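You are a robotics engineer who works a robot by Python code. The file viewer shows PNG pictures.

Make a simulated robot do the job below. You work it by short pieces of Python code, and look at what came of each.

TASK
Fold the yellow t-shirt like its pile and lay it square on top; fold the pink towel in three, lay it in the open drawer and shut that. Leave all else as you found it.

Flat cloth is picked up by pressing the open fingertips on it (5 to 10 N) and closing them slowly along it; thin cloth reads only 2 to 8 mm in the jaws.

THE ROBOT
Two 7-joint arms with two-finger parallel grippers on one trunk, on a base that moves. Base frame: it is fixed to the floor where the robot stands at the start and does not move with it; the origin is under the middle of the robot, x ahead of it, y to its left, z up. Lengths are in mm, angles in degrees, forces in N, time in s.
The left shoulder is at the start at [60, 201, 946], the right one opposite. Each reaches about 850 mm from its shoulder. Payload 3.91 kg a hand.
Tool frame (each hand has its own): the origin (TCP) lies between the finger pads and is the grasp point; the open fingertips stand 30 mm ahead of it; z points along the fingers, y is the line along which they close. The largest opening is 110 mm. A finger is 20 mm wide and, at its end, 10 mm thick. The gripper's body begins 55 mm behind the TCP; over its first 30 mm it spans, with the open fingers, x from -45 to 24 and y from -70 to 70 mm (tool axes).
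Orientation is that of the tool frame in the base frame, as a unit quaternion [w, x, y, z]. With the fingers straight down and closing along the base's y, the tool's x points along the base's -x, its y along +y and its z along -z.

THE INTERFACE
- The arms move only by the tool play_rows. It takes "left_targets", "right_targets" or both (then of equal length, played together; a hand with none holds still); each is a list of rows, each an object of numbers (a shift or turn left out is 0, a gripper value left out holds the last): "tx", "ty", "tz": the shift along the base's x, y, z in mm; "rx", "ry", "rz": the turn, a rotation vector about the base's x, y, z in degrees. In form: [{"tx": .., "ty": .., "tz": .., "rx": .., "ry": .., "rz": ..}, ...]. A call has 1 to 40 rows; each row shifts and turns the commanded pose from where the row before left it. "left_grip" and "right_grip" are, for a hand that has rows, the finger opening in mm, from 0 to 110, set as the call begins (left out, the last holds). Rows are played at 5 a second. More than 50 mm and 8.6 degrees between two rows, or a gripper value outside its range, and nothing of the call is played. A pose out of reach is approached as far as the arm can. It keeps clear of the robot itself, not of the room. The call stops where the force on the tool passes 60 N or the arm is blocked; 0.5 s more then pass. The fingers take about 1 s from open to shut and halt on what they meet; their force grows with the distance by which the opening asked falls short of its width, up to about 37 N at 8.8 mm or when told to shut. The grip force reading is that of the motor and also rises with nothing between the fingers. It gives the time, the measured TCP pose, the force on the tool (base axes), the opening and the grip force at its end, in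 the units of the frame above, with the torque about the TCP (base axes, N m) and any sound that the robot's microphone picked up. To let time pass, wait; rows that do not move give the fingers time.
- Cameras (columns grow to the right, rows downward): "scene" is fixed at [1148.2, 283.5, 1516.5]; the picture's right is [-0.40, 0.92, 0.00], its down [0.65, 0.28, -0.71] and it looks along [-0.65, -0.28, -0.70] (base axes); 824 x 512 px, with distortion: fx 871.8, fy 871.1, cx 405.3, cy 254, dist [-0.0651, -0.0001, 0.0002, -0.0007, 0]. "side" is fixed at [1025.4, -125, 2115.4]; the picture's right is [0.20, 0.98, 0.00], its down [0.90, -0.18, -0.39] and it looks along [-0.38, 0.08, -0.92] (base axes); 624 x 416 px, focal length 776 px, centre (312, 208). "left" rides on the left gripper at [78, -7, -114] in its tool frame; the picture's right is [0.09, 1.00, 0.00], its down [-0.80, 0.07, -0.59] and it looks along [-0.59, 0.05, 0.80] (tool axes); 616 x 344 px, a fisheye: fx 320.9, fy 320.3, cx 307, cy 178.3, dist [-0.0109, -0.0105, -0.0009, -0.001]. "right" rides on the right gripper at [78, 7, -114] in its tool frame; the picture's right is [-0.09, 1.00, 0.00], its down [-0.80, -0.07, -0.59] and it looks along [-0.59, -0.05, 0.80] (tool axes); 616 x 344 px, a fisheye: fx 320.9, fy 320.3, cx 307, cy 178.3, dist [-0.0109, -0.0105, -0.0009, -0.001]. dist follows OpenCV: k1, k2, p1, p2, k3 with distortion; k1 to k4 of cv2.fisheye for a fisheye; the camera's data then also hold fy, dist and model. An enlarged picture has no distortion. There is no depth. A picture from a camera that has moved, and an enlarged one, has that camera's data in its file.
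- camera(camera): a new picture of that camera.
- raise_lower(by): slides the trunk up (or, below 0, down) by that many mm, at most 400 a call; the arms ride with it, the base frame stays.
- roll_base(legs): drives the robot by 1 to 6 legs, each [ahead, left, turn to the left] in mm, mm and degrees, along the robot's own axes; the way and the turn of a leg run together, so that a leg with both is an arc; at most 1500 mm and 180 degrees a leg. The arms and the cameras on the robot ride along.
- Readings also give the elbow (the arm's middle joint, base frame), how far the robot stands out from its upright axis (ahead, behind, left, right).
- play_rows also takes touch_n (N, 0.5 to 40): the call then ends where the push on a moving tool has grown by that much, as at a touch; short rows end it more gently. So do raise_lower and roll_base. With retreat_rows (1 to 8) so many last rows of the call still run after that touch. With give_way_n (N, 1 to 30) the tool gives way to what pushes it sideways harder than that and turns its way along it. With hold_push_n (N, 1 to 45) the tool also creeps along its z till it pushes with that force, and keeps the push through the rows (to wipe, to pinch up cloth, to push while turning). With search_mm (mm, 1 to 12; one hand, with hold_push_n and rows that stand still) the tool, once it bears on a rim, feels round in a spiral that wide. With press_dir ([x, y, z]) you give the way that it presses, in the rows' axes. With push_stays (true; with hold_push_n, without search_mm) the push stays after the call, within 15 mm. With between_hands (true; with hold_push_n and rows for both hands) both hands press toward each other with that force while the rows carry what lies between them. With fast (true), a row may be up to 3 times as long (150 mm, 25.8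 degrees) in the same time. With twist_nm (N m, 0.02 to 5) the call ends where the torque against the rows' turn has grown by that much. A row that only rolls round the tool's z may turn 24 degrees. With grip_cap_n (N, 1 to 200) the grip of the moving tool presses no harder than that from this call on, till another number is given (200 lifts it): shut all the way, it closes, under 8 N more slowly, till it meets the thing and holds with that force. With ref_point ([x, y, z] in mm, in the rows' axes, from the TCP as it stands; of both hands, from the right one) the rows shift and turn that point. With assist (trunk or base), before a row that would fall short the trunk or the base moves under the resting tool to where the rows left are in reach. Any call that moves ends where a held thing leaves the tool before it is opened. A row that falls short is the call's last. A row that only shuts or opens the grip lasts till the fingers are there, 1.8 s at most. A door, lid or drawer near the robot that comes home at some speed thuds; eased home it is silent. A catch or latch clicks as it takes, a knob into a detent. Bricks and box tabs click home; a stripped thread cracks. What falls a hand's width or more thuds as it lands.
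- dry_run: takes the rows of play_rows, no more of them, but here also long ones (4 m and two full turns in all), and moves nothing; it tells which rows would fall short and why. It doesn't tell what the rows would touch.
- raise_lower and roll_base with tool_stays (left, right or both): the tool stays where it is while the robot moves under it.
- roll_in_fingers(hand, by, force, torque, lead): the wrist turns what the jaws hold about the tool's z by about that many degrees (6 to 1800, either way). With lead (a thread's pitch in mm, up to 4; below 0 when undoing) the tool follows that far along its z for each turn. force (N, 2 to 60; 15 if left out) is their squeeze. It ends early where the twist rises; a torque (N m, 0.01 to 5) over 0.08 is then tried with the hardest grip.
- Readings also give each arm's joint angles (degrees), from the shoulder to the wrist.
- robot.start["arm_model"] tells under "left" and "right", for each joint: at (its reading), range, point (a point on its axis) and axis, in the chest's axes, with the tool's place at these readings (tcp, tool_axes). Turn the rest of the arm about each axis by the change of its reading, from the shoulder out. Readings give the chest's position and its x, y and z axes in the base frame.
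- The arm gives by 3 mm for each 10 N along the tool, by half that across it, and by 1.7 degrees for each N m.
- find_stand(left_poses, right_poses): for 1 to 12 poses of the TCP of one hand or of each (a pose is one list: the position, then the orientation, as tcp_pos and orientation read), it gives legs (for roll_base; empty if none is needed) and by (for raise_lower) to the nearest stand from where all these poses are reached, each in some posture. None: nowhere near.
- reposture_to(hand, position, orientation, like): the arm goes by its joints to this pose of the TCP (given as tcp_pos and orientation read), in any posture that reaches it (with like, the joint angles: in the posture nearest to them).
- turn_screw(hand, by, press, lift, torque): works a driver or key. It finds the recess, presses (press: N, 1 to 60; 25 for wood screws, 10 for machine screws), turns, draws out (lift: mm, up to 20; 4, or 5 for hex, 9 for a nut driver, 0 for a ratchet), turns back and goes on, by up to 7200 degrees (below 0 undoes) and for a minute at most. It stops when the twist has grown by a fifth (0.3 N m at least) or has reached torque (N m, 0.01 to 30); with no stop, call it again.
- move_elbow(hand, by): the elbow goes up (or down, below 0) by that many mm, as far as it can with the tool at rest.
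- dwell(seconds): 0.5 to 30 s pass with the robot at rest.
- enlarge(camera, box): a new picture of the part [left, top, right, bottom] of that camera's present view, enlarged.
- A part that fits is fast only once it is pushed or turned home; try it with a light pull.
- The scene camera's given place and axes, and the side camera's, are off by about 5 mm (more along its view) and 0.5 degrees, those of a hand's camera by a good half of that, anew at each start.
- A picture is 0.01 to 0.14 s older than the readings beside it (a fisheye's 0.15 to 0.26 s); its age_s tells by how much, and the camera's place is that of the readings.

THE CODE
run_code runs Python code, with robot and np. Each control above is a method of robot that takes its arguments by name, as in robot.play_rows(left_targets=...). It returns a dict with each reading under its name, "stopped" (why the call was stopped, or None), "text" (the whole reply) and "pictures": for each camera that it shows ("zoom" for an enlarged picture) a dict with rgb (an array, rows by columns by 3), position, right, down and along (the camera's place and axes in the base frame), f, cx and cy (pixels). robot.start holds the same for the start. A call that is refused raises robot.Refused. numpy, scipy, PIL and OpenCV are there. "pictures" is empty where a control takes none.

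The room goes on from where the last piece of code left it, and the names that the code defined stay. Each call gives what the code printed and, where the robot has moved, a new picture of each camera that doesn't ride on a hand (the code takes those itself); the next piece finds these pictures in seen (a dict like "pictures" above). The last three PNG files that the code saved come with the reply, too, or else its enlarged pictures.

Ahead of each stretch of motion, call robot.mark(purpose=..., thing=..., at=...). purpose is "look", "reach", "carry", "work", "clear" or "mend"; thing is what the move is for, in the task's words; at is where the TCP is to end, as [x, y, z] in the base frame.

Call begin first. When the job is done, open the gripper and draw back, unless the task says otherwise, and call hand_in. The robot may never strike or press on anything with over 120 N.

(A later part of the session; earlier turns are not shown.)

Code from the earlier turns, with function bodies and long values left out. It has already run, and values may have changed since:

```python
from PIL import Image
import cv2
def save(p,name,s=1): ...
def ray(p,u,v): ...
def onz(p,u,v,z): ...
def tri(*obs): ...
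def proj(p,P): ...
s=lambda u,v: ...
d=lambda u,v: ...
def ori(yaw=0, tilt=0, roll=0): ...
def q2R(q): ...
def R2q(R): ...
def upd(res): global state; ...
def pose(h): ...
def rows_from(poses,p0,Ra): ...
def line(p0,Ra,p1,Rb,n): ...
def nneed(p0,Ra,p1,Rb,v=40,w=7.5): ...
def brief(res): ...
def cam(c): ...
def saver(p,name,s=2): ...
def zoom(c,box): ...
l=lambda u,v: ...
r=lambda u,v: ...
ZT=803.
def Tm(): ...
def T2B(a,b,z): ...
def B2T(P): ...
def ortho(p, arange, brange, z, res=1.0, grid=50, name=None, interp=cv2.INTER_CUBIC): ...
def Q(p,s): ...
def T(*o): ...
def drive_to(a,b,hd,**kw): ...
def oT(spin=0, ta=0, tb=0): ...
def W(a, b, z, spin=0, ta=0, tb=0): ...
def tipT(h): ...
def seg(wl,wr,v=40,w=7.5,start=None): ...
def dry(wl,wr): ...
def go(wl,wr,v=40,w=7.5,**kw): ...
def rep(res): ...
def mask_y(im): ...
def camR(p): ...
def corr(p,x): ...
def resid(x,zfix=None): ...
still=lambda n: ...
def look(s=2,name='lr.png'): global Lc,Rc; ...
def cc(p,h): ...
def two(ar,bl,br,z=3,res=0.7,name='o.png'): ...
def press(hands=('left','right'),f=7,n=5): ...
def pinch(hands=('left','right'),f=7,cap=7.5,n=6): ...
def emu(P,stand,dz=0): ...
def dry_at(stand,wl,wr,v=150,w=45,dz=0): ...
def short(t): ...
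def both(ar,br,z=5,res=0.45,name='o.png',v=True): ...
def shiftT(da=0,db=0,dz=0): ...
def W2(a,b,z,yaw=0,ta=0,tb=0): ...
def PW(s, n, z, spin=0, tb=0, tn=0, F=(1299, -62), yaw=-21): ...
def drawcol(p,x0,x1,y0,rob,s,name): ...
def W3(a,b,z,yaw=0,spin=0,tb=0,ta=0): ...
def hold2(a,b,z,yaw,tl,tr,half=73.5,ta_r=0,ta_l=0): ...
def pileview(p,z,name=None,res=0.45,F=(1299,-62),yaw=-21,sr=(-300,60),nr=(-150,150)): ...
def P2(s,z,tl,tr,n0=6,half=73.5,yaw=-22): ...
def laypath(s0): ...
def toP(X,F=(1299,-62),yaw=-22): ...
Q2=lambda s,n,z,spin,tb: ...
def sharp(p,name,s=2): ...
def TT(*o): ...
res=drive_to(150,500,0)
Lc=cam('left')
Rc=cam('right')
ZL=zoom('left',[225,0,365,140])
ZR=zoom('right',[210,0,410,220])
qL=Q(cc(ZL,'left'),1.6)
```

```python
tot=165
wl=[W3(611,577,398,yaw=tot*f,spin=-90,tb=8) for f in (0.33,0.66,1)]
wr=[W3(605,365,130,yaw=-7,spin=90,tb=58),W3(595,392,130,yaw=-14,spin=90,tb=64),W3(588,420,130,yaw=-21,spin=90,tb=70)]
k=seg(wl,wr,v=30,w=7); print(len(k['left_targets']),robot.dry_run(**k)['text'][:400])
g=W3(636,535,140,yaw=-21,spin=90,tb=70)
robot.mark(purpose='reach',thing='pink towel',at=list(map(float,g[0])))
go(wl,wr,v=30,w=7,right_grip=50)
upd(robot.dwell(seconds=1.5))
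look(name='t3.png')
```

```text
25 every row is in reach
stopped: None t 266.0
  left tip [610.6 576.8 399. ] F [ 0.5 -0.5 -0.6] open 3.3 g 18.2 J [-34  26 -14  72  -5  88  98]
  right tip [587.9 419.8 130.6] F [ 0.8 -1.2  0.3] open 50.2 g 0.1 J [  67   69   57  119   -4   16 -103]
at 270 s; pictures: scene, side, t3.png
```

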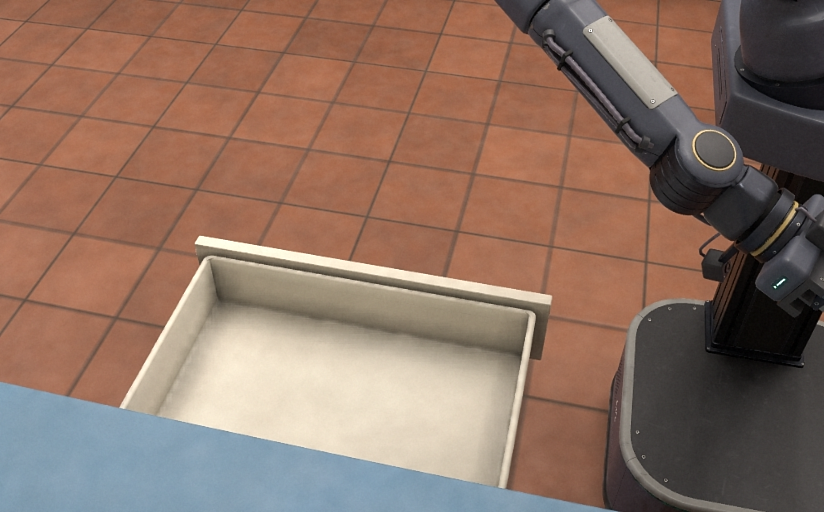

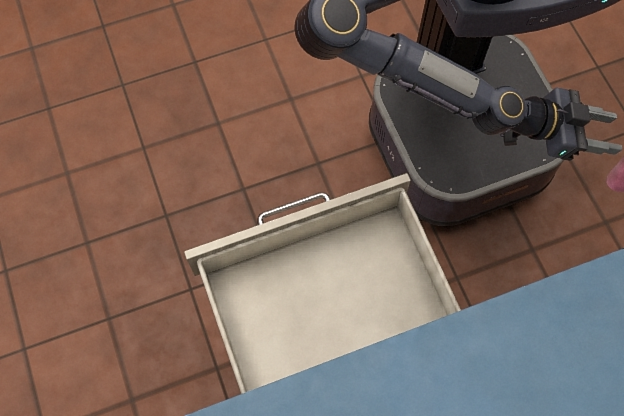

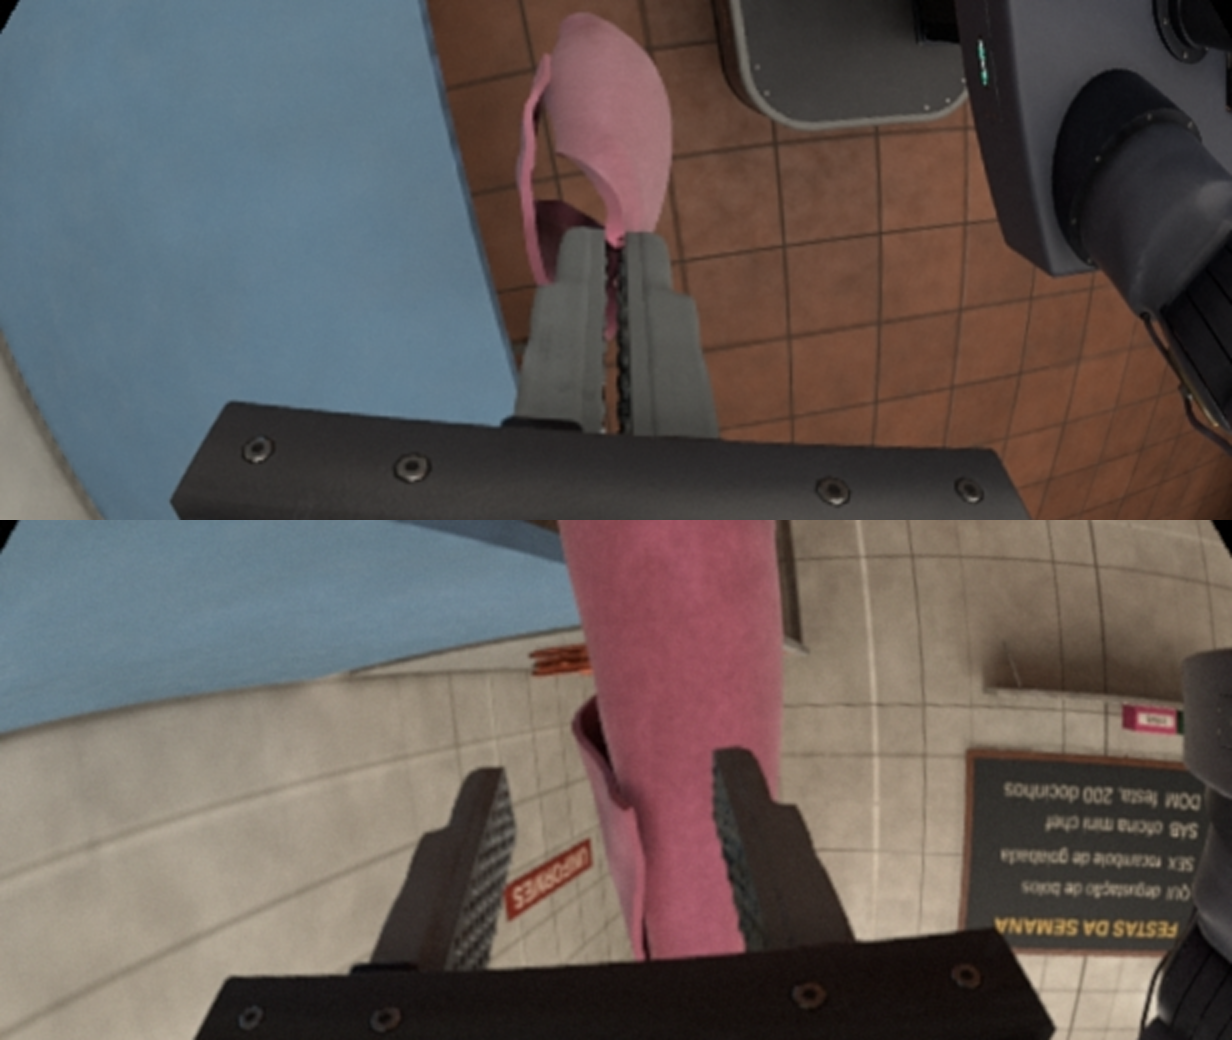

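```python
ZL=zoom('left',[235,0,355,120]); ZR=zoom('right',[250,75,400,225])
sharp(ZL,'zl.png',s=1.6); sharp(ZR,'zr.png',s=1.6)
```

```text
at 273 s; pictures: zl.png, zr.png
```

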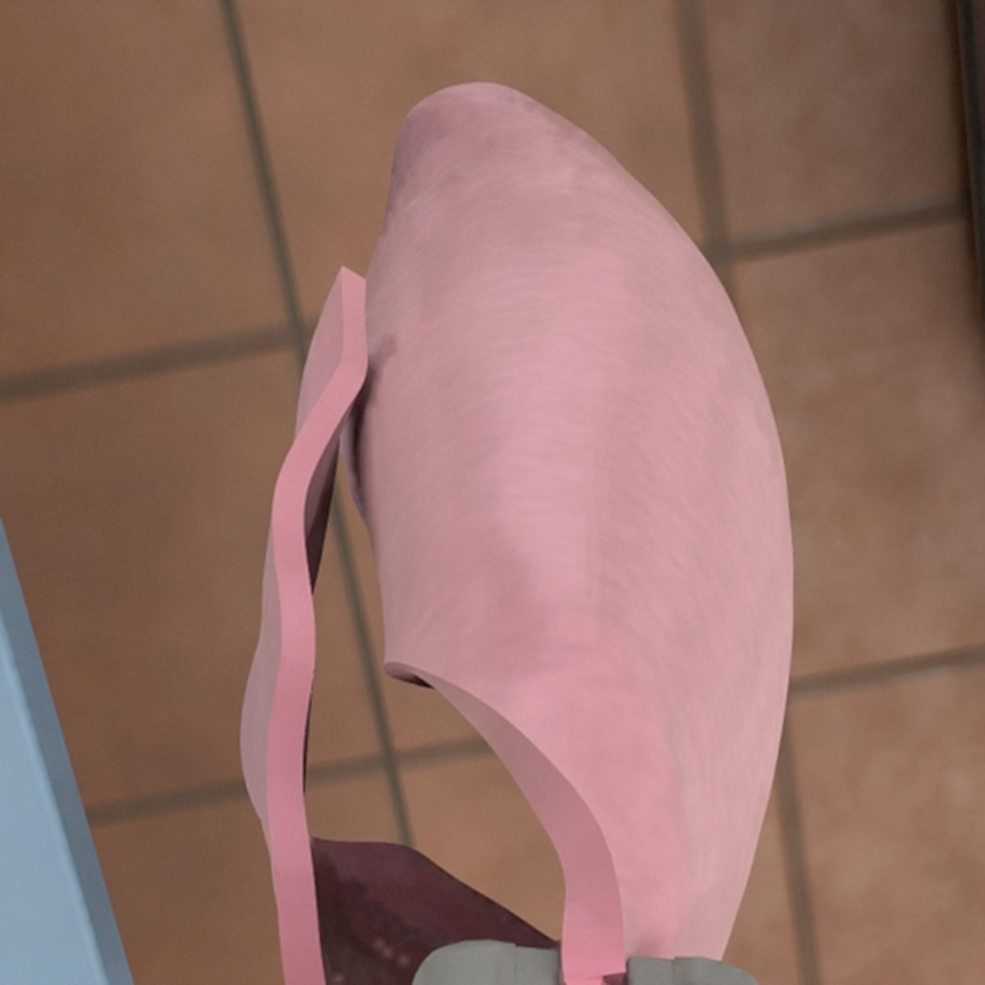

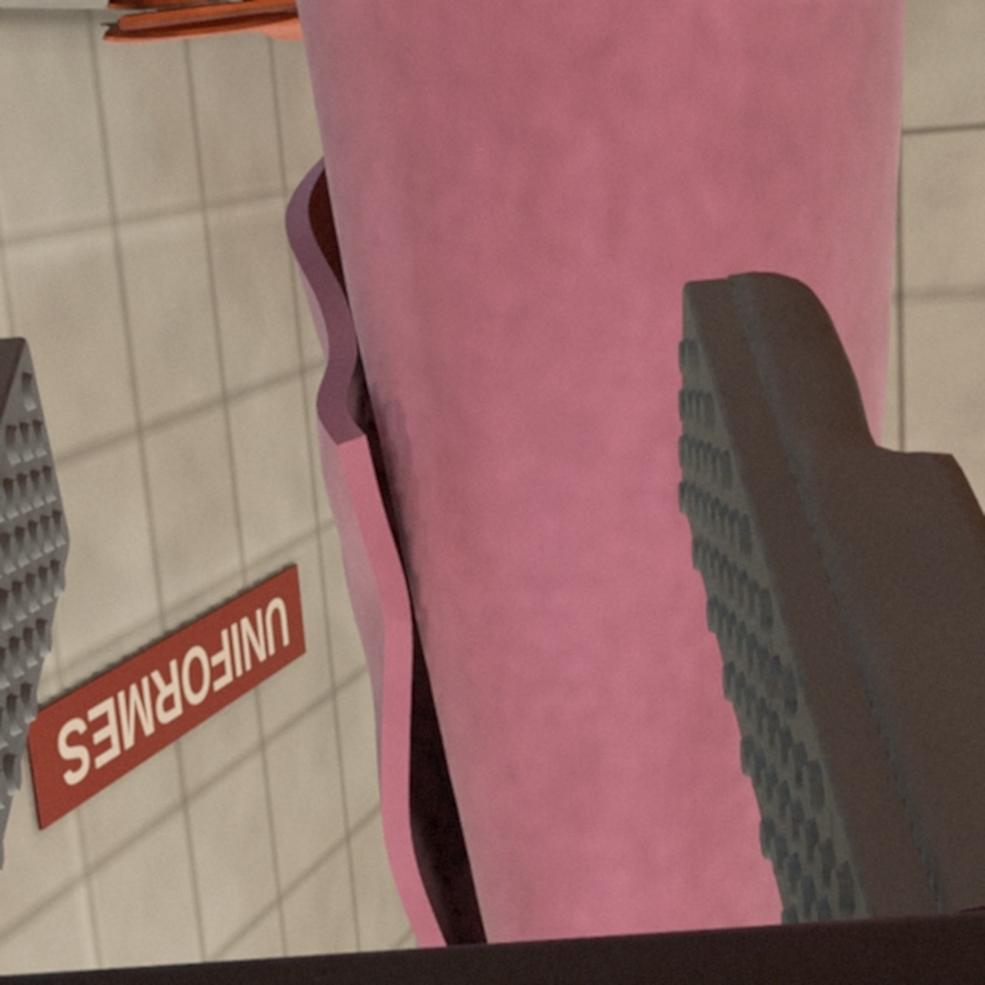

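```python
qL=Q(cc(ZL,'left'),1.6); qR=Q(cc(ZR,'right'),1.6)
print('A',TT(qL(355,272),qR(352,440)))
def dens(pl,n=40):
    pl=np.array(pl,float); s=np.r_[0,np.cumsum(np.linalg.norm(np.diff(pl,axis=0),axis=1))]; t=np.linspace(0,s[-1],n)
    return np.c_[np.interp(t,s,pl[:,0]),np.interp(t,s,pl[:,1])]
EL=dens([(355,272),(355,360),(320,420),(292,480),(292,560),(298,640),(288,740),(290,850),(303,980)],30)
for u,v in EL[::2]:
    print(int(u),int(v),[(z,np.round(B2T(onz(*qL(u,v),ZT+z))[:2]).tolist(),np.round((proj(cc(ZR,'right'),onz(*qL(u,v),ZT+z)[None])[0]+.5)*1.6).tolist()) for z in (150,180,210)])
ims=[]
for i in range(6):
    z=zoom('right',[280,110,360,190]); ims.append(cv2.resize(z['rgb'],(300,300)))
Image.fromarray(np.hstack(ims)).save('sw.png')
```

```text
A (array([634.6, 525.2, 150.2]), [0.7, 0.7])
355 272 [(150, [634.0, 526.0], [363.0, 438.0]), (180, [631.0, 525.0], [396.0, 647.0]), (210, [629.0, 525.0], [428.0, 846.0])]
355 322 [(150, [636.0, 533.0], [372.0, 429.0]), (180, [633.0, 532.0], [404.0, 634.0]), (210, [630.0, 531.0], [434.0, 831.0])]
348 370 [(150, [638.0, 540.0], [373.0, 421.0]), (180, [635.0, 538.0], [405.0, 623.0]), (210, [633.0, 537.0], [435.0, 816.0])]
323 413 [(150, [644.0, 545.0], [353.0, 415.0]), (180, [641.0, 543.0], [386.0, 613.0]), (210, [637.0, 541.0], [417.0, 804.0])]
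302 458 [(150, [649.0, 552.0], [338.0, 409.0]), (180, [645.0, 549.0], [371.0, 603.0]), (210, [642.0, 547.0], [403.0, 791.0])]
292 506 [(150, [653.0, 559.0], [336.0, 402.0]), (180, [649.0, 556.0], [368.0, 592.0]), (210, [645.0, 553.0], [400.0, 777.0])]
292 556 [(150, [654.0, 566.0], [344.0, 394.0]), (180, [650.0, 563.0], [375.0, 581.0]), (210, [646.0, 559.0], [406.0, 764.0])]
295 606 [(150, [656.0, 575.0], [356.0, 387.0]), (180, [652.0, 570.0], [386.0, 570.0]), (210, [648.0, 566.0], [414.0, 750.0])]
296 656 [(150, [658.0, 583.0], [365.0, 379.0]), (180, [653.0, 578.0], [393.0, 559.0]), (210, [649.0, 573.0], [421.0, 736.0])]
291 705 [(150, [661.0, 591.0], [368.0, 373.0]), (180, [656.0, 586.0], [395.0, 549.0]), (210, [652.0, 580.0], [422.0, 723.0])]
288 755 [(150, [663.0, 599.0], [373.0, 366.0]), (180, [658.0, 593.0], [399.0, 539.0]), (210, [654.0, 587.0], [425.0, 711.0])]
289 805 [(150, [665.0, 608.0], [382.0, 359.0]), (180, [660.0, 602.0], [407.0, 529.0]), (210, [655.0, 595.0], [431.0, 698.0])]
290 855 [(150, [667.0, 617.0], [390.0, 352.0]), (180, [662.0, 610.0], [414.0, 519.0]), (210, [657.0, 603.0], [438.0, 686.0])]
295 905 [(150, [668.0, 627.0], [402.0, 346.0]), (180, [663.0, 618.0], [425.0, 509.0]), (210, [658.0, 610.0], [447.0, 673.0])]
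300 955 [(150, [670.0, 636.0], [414.0, 339.0]), (180, [665.0, 627.0], [435.0, 500.0]), (210, [659.0, 619.0], [456.0, 661.0])]
at 273 s; pictures: sw.png
```

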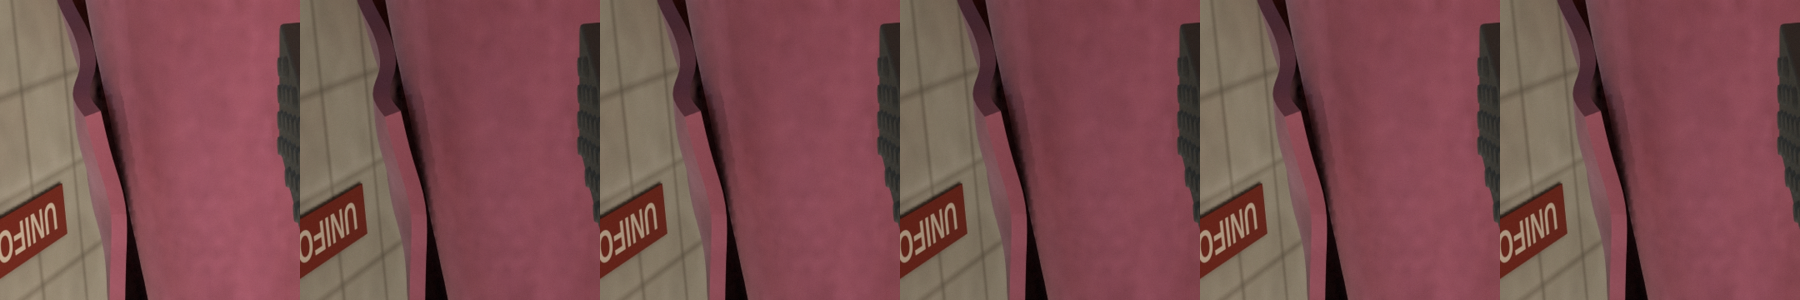

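```python
hd=np.array([np.cos(np.radians(69)),np.sin(np.radians(69))]); nn=np.array([-hd[1],hd[0]])
def RW(p,z,tb=70): return W3(p[0],p[1],z,yaw=-21,spin=90,tb=tb)
E=np.array([645,558.]); 
pre=RW(E-10*nn-28*hd,243)
k=seg(None,[pre,RW(E-10*nn+20*hd,230),RW(np.array([651.5,544]),152)],v=25); print(robot.dry_run(**k)['text'][:300])
robot.mark(purpose='reach',thing='pink towel',at=list(map(float,RW(np.array([651.5,544]),152)[0])))
go(None,[pre],v=30,right_grip=30)
ZL=zoom('left',[215,0,365,150]); ZR=zoom('right',[250,75,400,225])
sharp(ZL,'zl.png',s=1.6); sharp(ZR,'zr.png',s=1.6)
```

```text
every row is in reach
stopped: None t 275.1
  left tip [610.6 577.  398.8] F [ 0.3 -0.6 -0.4] open 3.3 g 17.8 J [-34  26 -14  72  -5  89  97]
  right tip [644.7 528.8 242.8] F [ 1.  -0.7  0.3] open 30.4 g 0.0 J [ 41  58  60 113   6   7 -86]
at 277 s; pictures: scene, side, zl.png, zr.png
```

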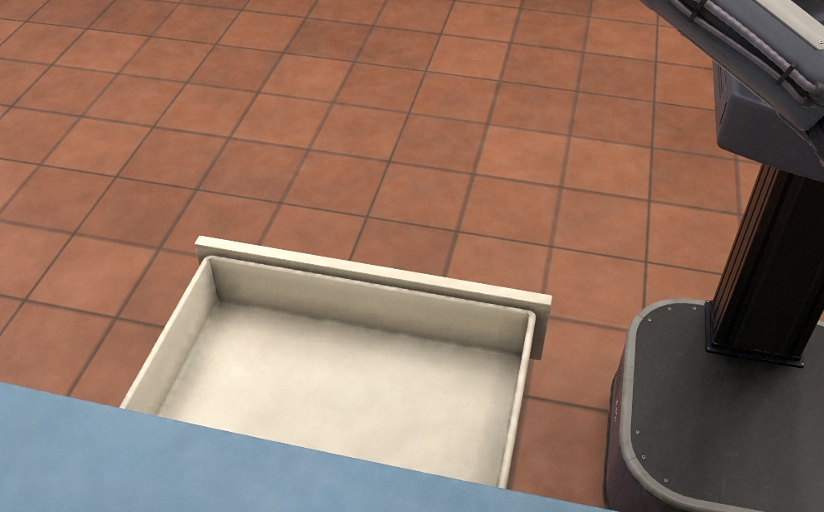

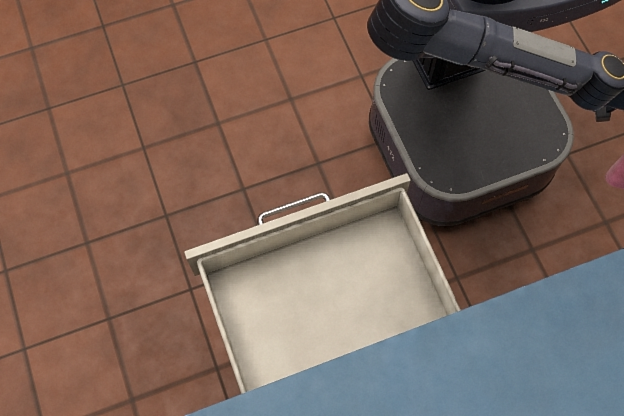

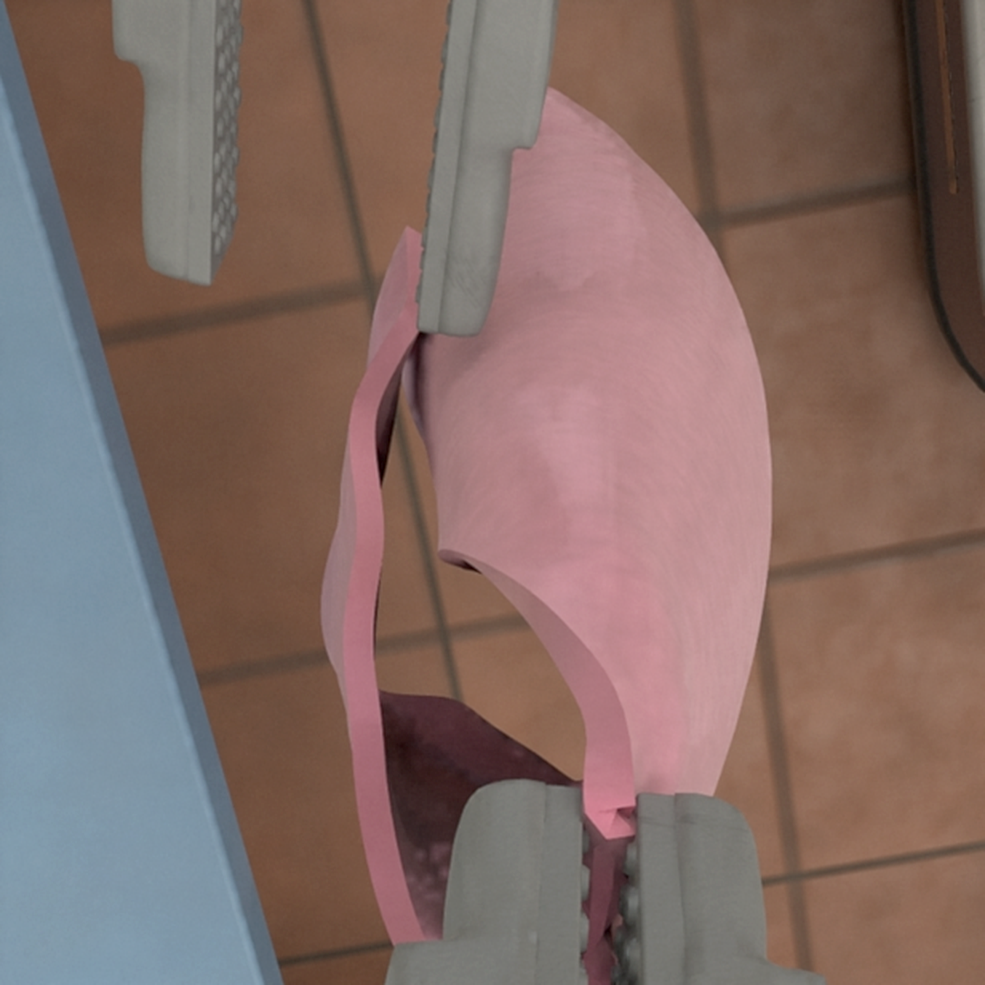

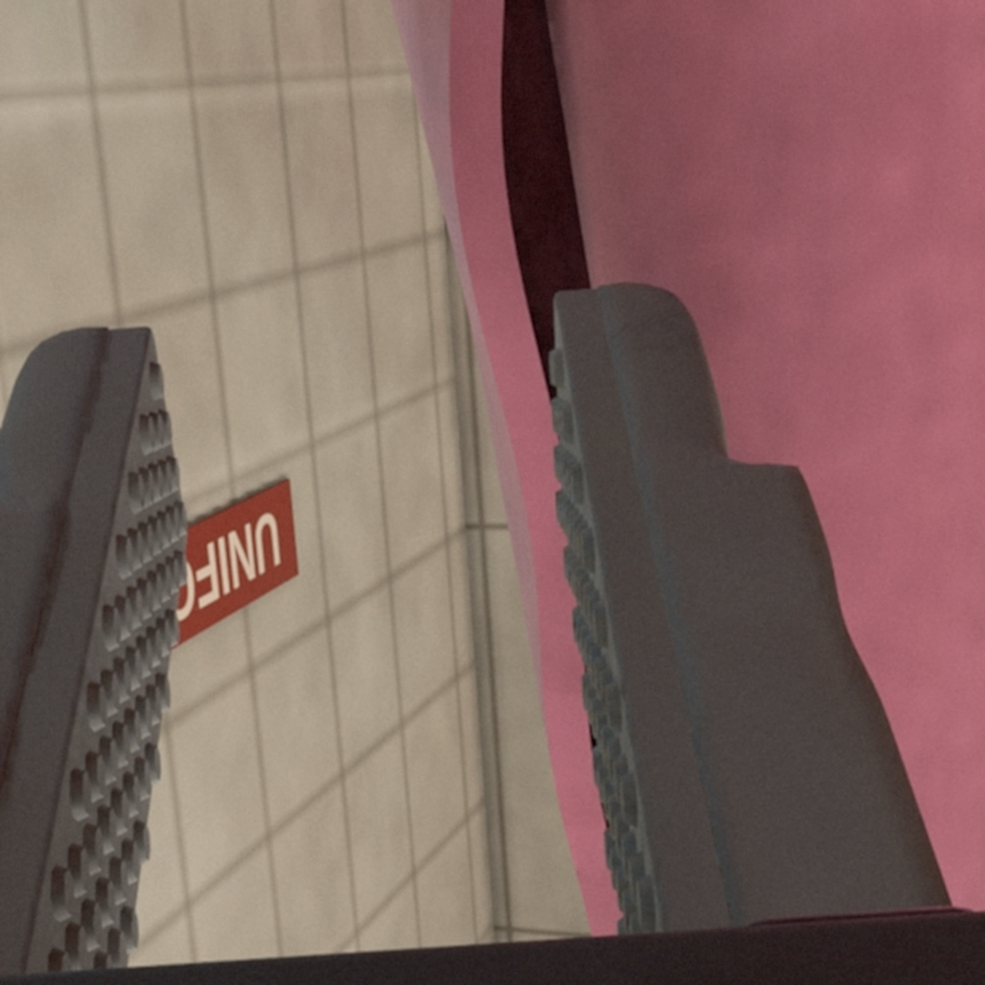

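```python
go(None,[RW(E-7.5*nn+0*hd,238),RW(E-9*nn+24*hd,232)],v=12)
ZL=zoom('left',[215,0,365,150]); ZR=zoom('right',[230,20,400,200])
sharp(ZL,'zl.png',s=1.4); sharp(ZR,'zr.png',s=1.4)
```

```text
stopped: None t 278.5
  left tip [610.8 577.6 398.7] F [ 0.8 -0.4 -0.6] open 3.3 g 17.9 J [-34  26 -14  72  -5  89  97]
  right tip [662.6 577.2 231.6] F [ 0.8 -0.7  0. ] open 30.4 g 0.1 J [ 31  62  56 108   5   3 -85]
at 280 s; pictures: scene, side, zl.png, zr.png
```

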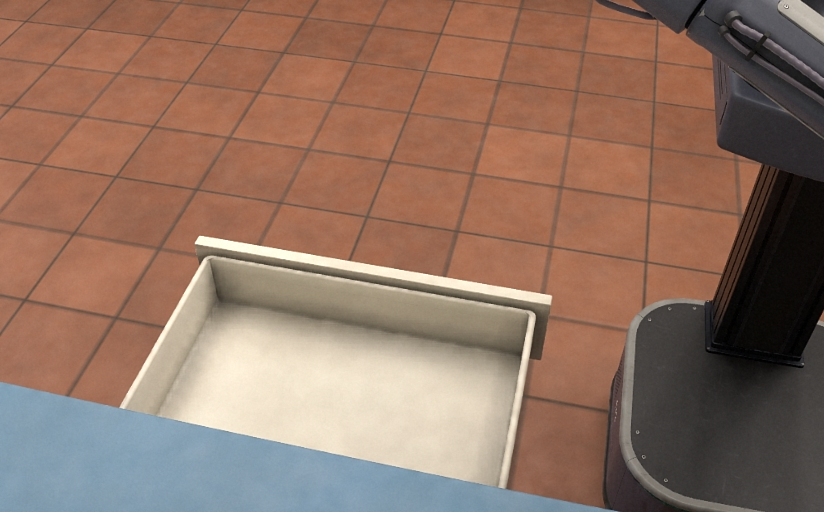

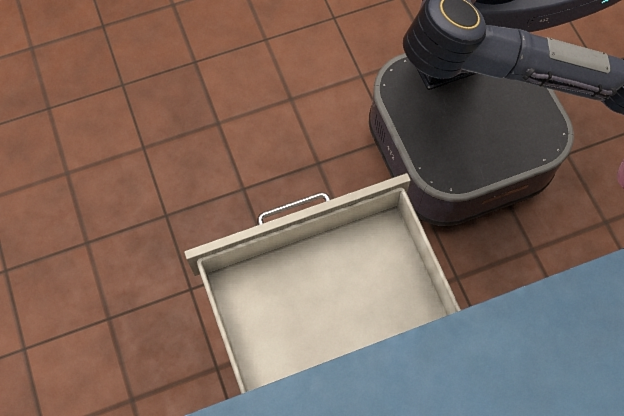

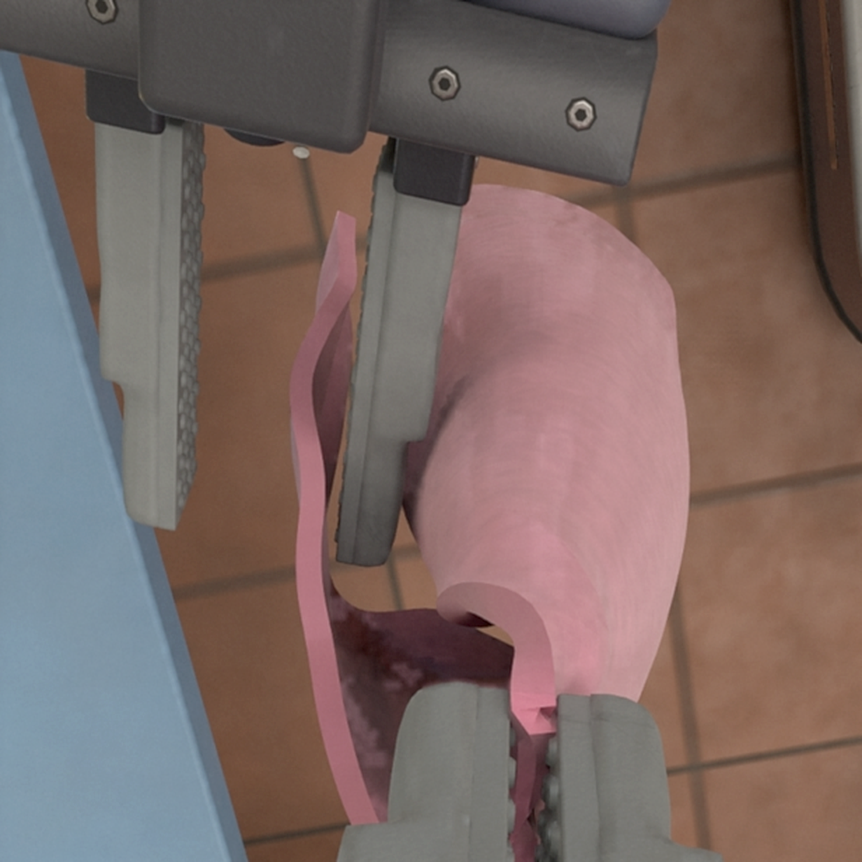

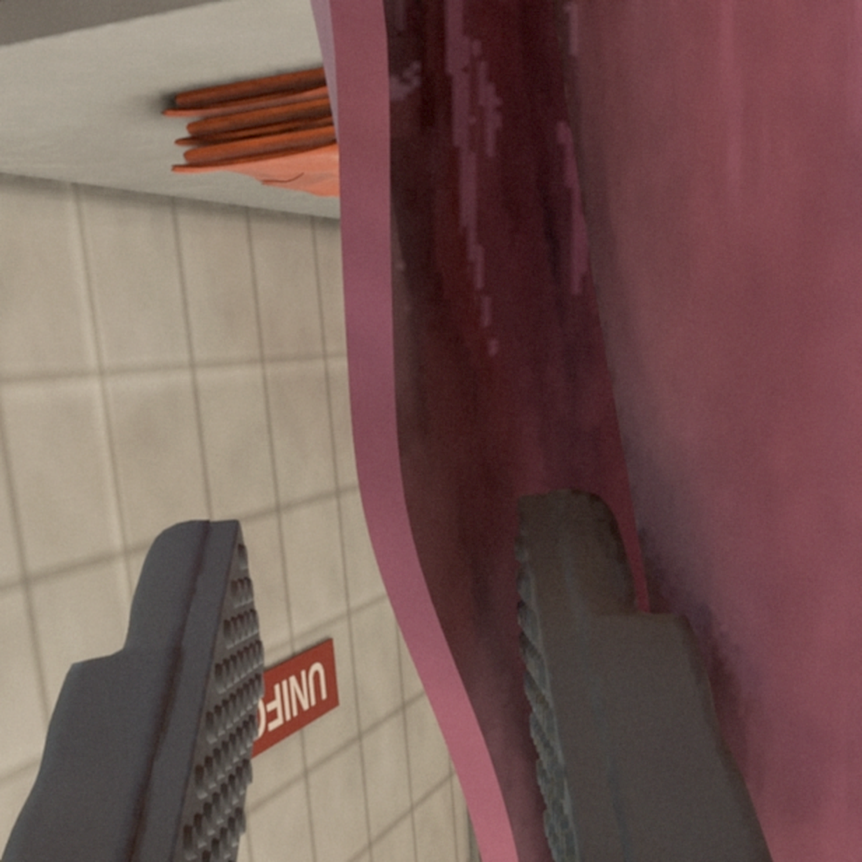

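```python
qL=Q(cc(ZL,'left'),1.4)
A=B2T(onz(*qL(345,212),ZT+150))[:2]; print(A)
F=A+26*hd
go(None,[RW(0.5*(E+24*hd+F)-9*nn+2*hd,190),RW(F-9*nn,153)],v=14)
ZL=zoom('left',[215,0,365,150]); ZR=zoom('right',[230,20,400,200])
sharp(ZL,'zl.png',s=1.4); sharp(ZR,'zr.png',s=1.4)
```

```text
[638.4 526.1]
stopped: None t 283.2
  left tip [610.8 577.2 398.7] F [ 0.5 -0.6 -0.4] open 3.3 g 18.3 J [-34  26 -14  72  -5  89  97]
  right tip [654.9 546.8 152.8] F [ 0.9 -0.8  0.4] open 30.4 g 0.1 J [ 40  73  54 109  -2   3 -91]
at 285 s; pictures: scene, side, zl.png, zr.png
```

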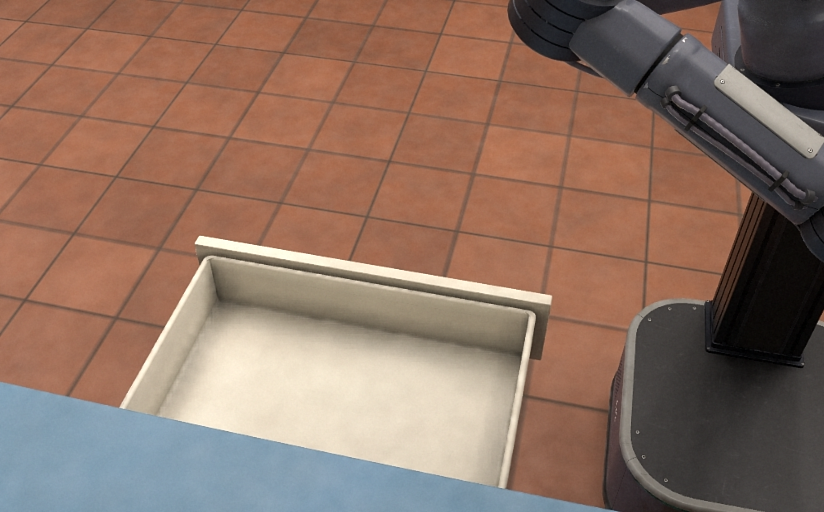

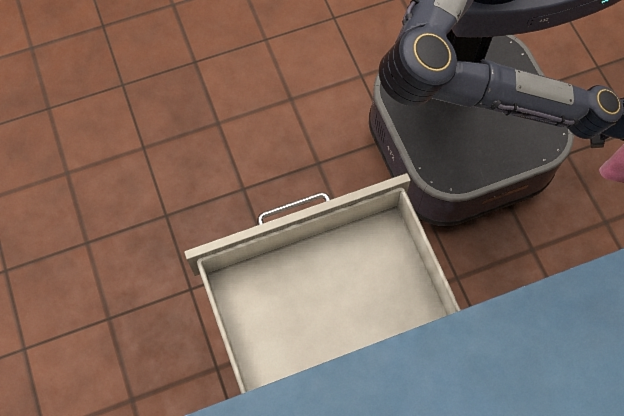

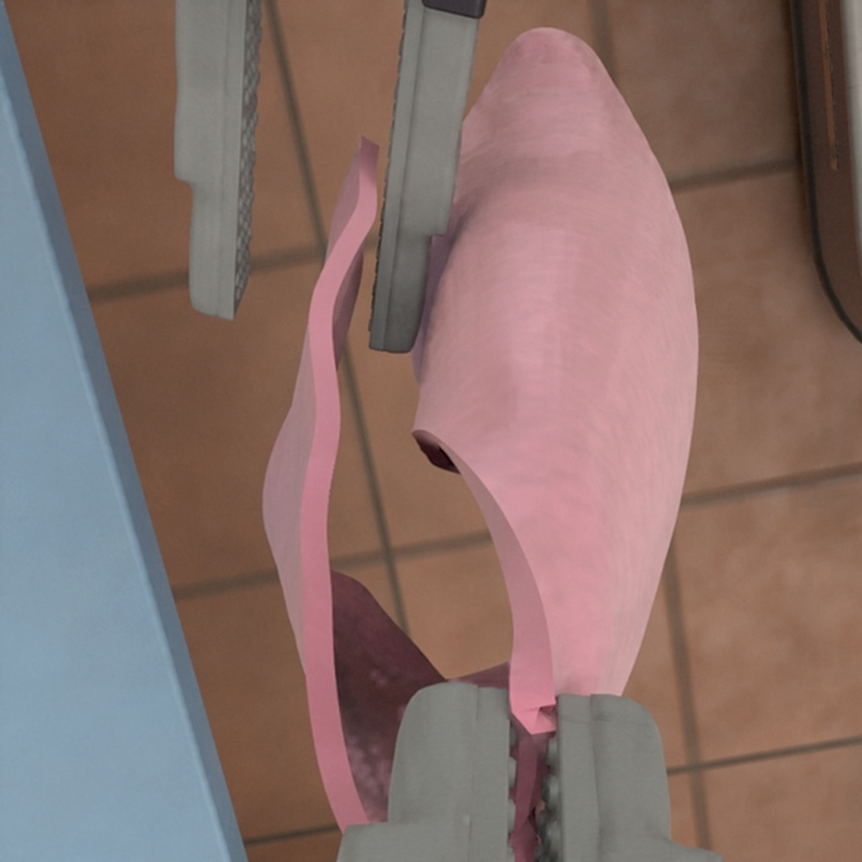

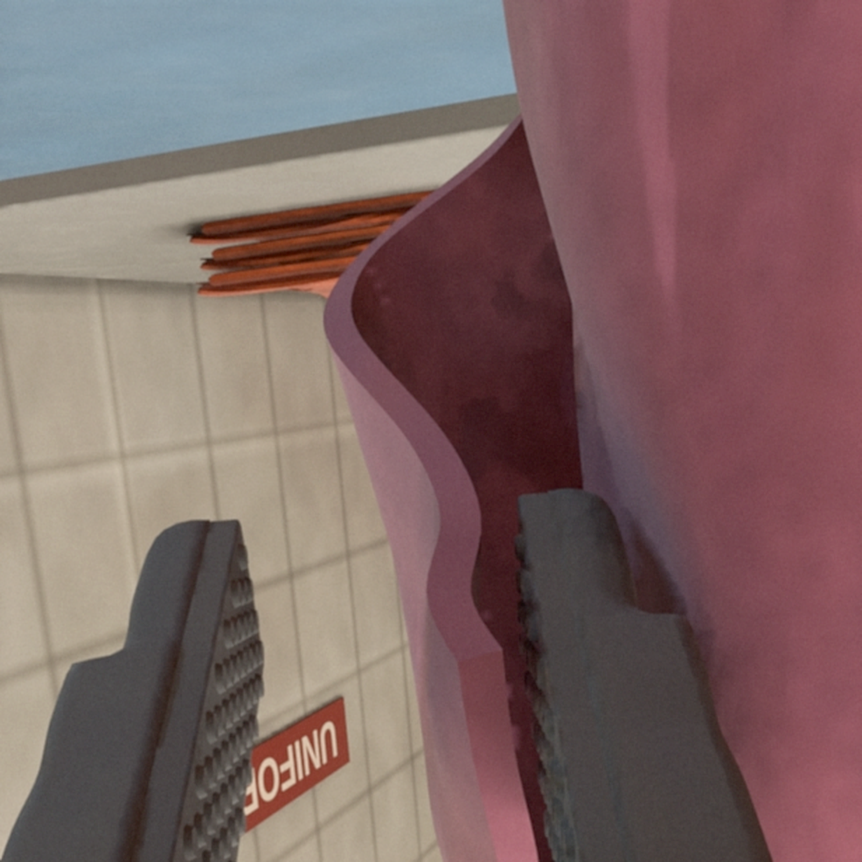

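```python
qL=Q(cc(ZL,'left'),1.4);qR=Q(cc(ZR,'right'),1.4)
A,e=TT(qL(368,142),qR(480,655)); print(A,e)
p,R=pose('right'); print('in tool',R.inv().apply(T2B(A[0],A[1],A[2]+ZT)-p))
ZL=zoom('left',[215,0,365,150]); ZR=zoom('right',[230,20,400,200])
Image.fromarray(np.hstack([ZL['rgb'],ZR['rgb']])).save('zz.png')
```

```text
[630.5 512.9 153.9] [0.7, 0.7]
in tool [13.1 10.7 -8.2]
at 285 s; pictures: zz.png
```

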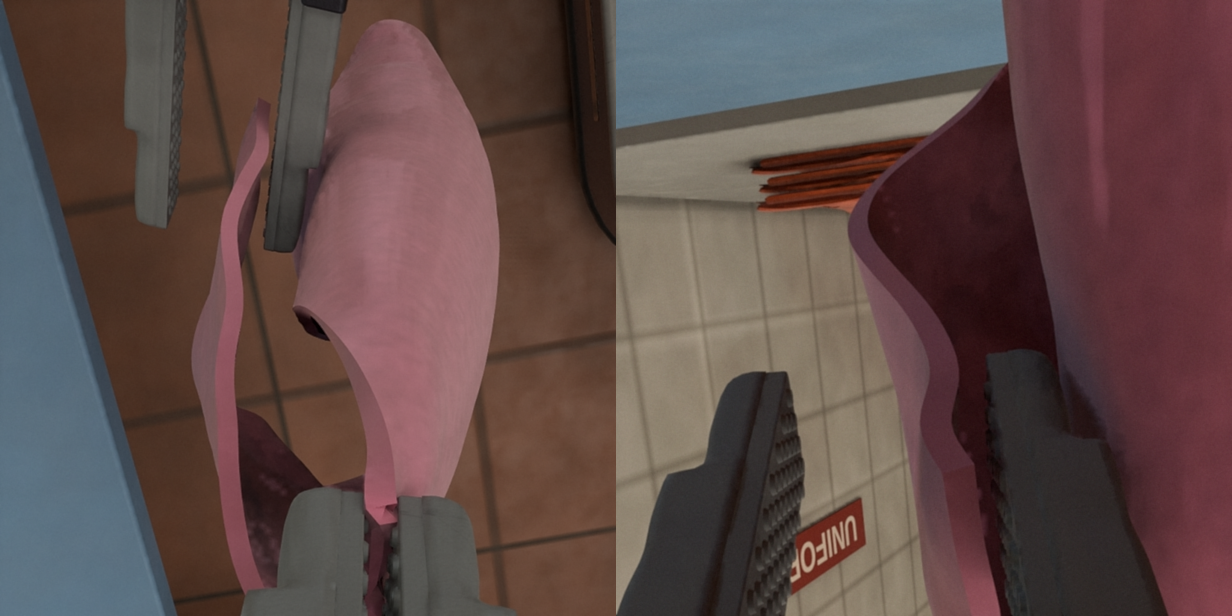

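```python
p,R=pose('right')
go(None,[(p+R.apply([3,1,-16]),R)],v=8)
ZL=zoom('left',[215,0,365,150]); ZR=zoom('right',[230,20,400,200]); i1=np.hstack([ZL['rgb'],ZR['rgb']])
res=upd(robot.play_rows(right_targets=still(4),right_grip=0,grip_cap_n=20)); rep(res)
ZL=zoom('left',[215,0,365,150]); ZR=zoom('right',[230,20,400,200])
Image.fromarray(np.vstack([i1,np.hstack([ZL['rgb'],ZR['rgb']])])).save('zz.png')
```

```text
stopped: None t 286.4
  left tip [610.7 577.3 398.7] F [ 0.6 -0.5 -0.2] open 3.3 g 17.8 J [-34  26 -14  72  -5  89  97]
  right tip [648.1 532.9 156.2] F [ 1.1 -0.8  0.5] open 30.4 g 0.0 J [ 42  71  55 110  -3   4 -91]
stopped: None t 289.9
  left tip [610.7 577.2 398.7] F [ 0.7 -0.4 -0.5] open 3.3 g 17.8 J [-34  26 -14  72  -5  89  97]
  right tip [648.5 531.9 156.3] F [ 1.1 -0.7  0.4] open 3.0 g 19.7 J [ 43  72  55 110  -3   4 -92]
at 292 s; pictures: scene, side, zz.png
```

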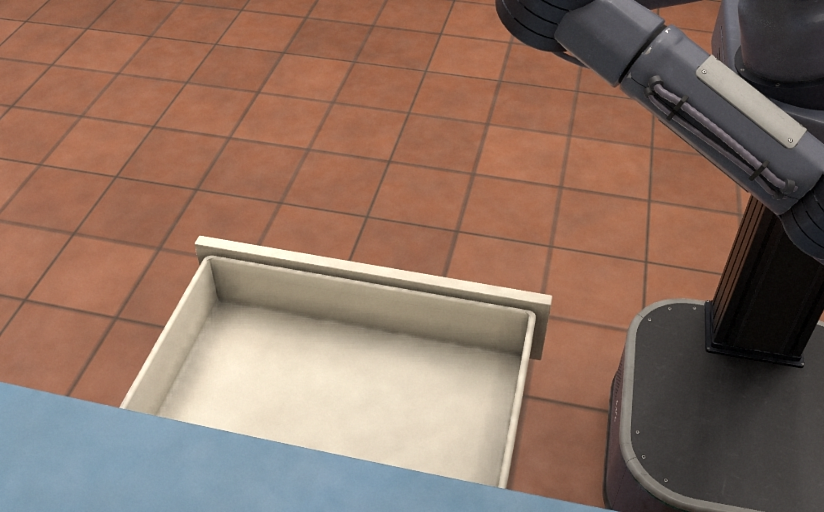

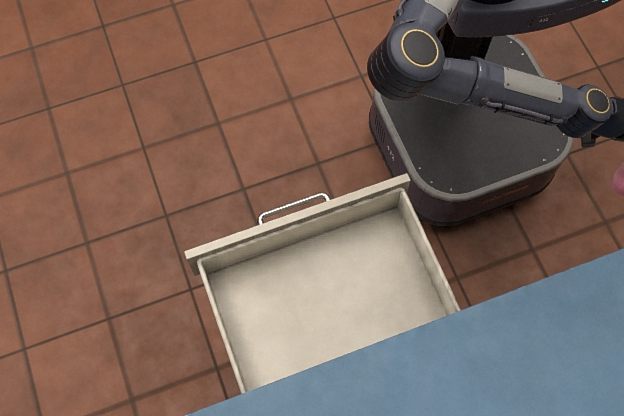

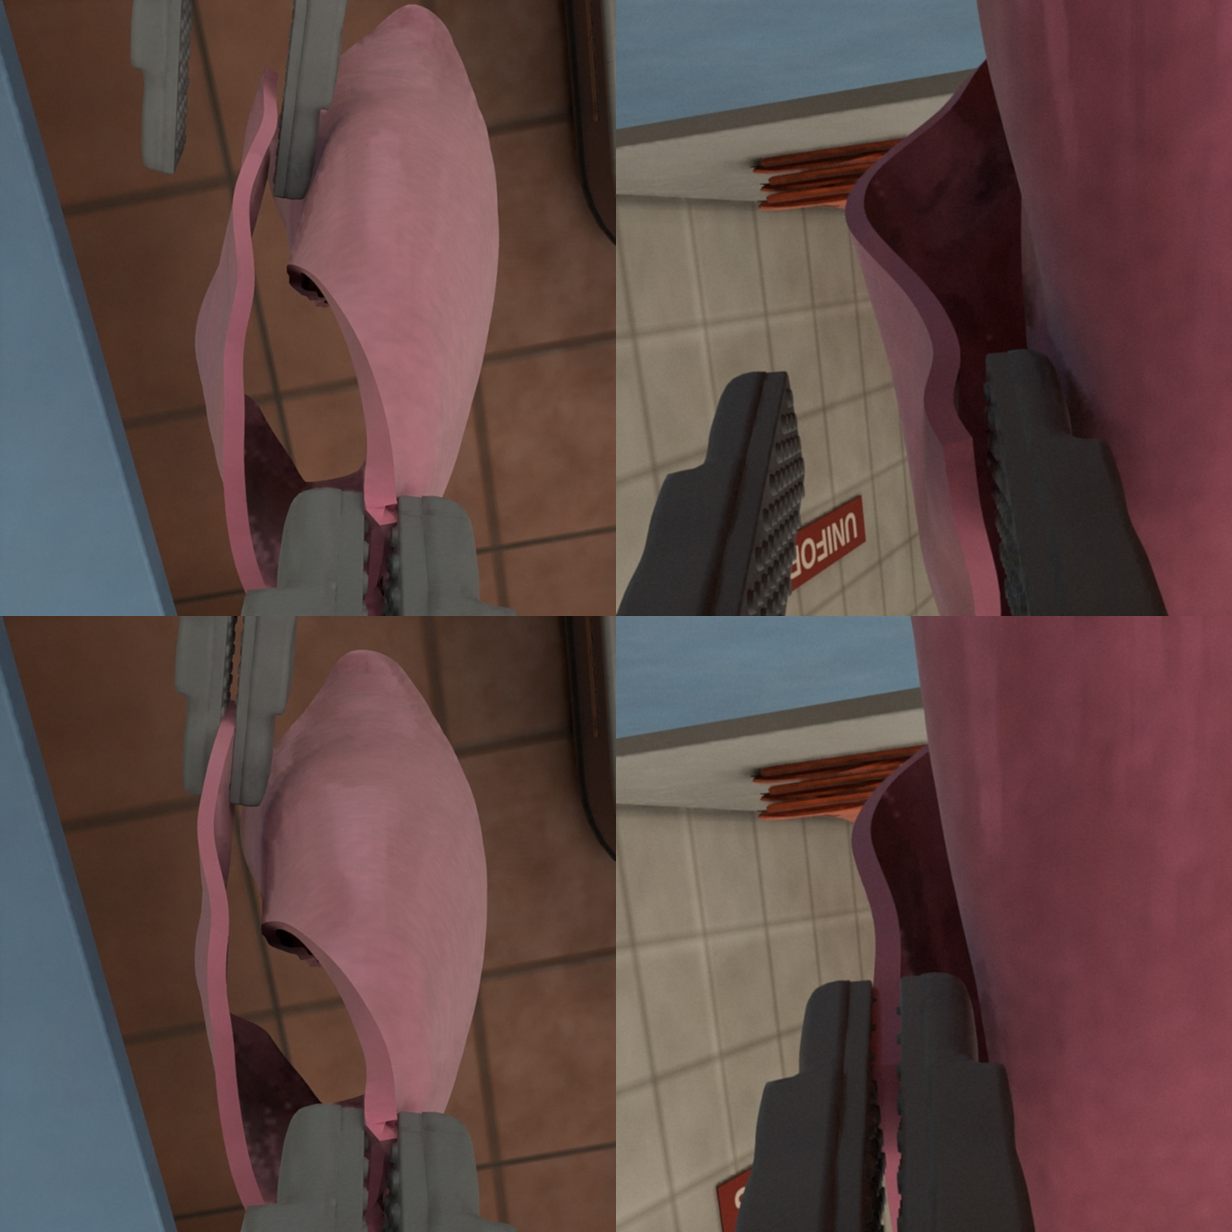

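```python
wl=[];wr=[]
for f in (0.2,0.4,0.6,0.8,1.0):
    ph=np.radians(11+79*f); c=np.array([630-15*f,555-45*f,277-7*f]); r=121-3*np.sin(np.pi*f)-2*f
    o=np.array([-19*(1-f),r*np.sin(ph),r*np.cos(ph)])
    l=c+o; rr=c-o
    wl.append(W3(*l,yaw=165*(1-f),spin=-90,tb=8*(1-f)))
    wr.append(W3(*rr,yaw=-21*(1-f),spin=90,tb=70*(1-f)))
    print(np.round(l),np.round(rr),np.linalg.norm(2*o).round())
k=seg(wl,wr,v=30,w=7.5); print(len(k['left_targets']),robot.dry_run(**k)['text'][:400])
robot.mark(purpose='work',thing='pink towel',at=list(map(float,wr[-1][0])))
go(wl,wr,v=30,w=7.5)
upd(robot.dwell(seconds=1.0))
look(name='t4.png')
```

```text
[612. 600. 382.] [642. 492. 170.] 240.0
[613. 616. 361.] [635. 458. 188.] 236.0
[613. 628. 334.] [629. 428. 212.] 234.0
[614. 632. 303.] [622. 406. 239.] 235.0
[615. 629. 270.] [615. 391. 270.] 238.0
25 every row is in reach
stopped: None t 301.8
  left tip [615.1 629.7 269.3] F [ 0.6 -0.2  0.5] open 3.0 g 17.4 J [ -9  28  13  91 -26  71 -59]
  right tip [614.9 391.8 270.2] F [ 0.5  0.3 -0.3] open 3.0 g 18.9 J [ -8  29  17  91 -28  71 -55]
at 305 s; pictures: scene, side, t4.png
```

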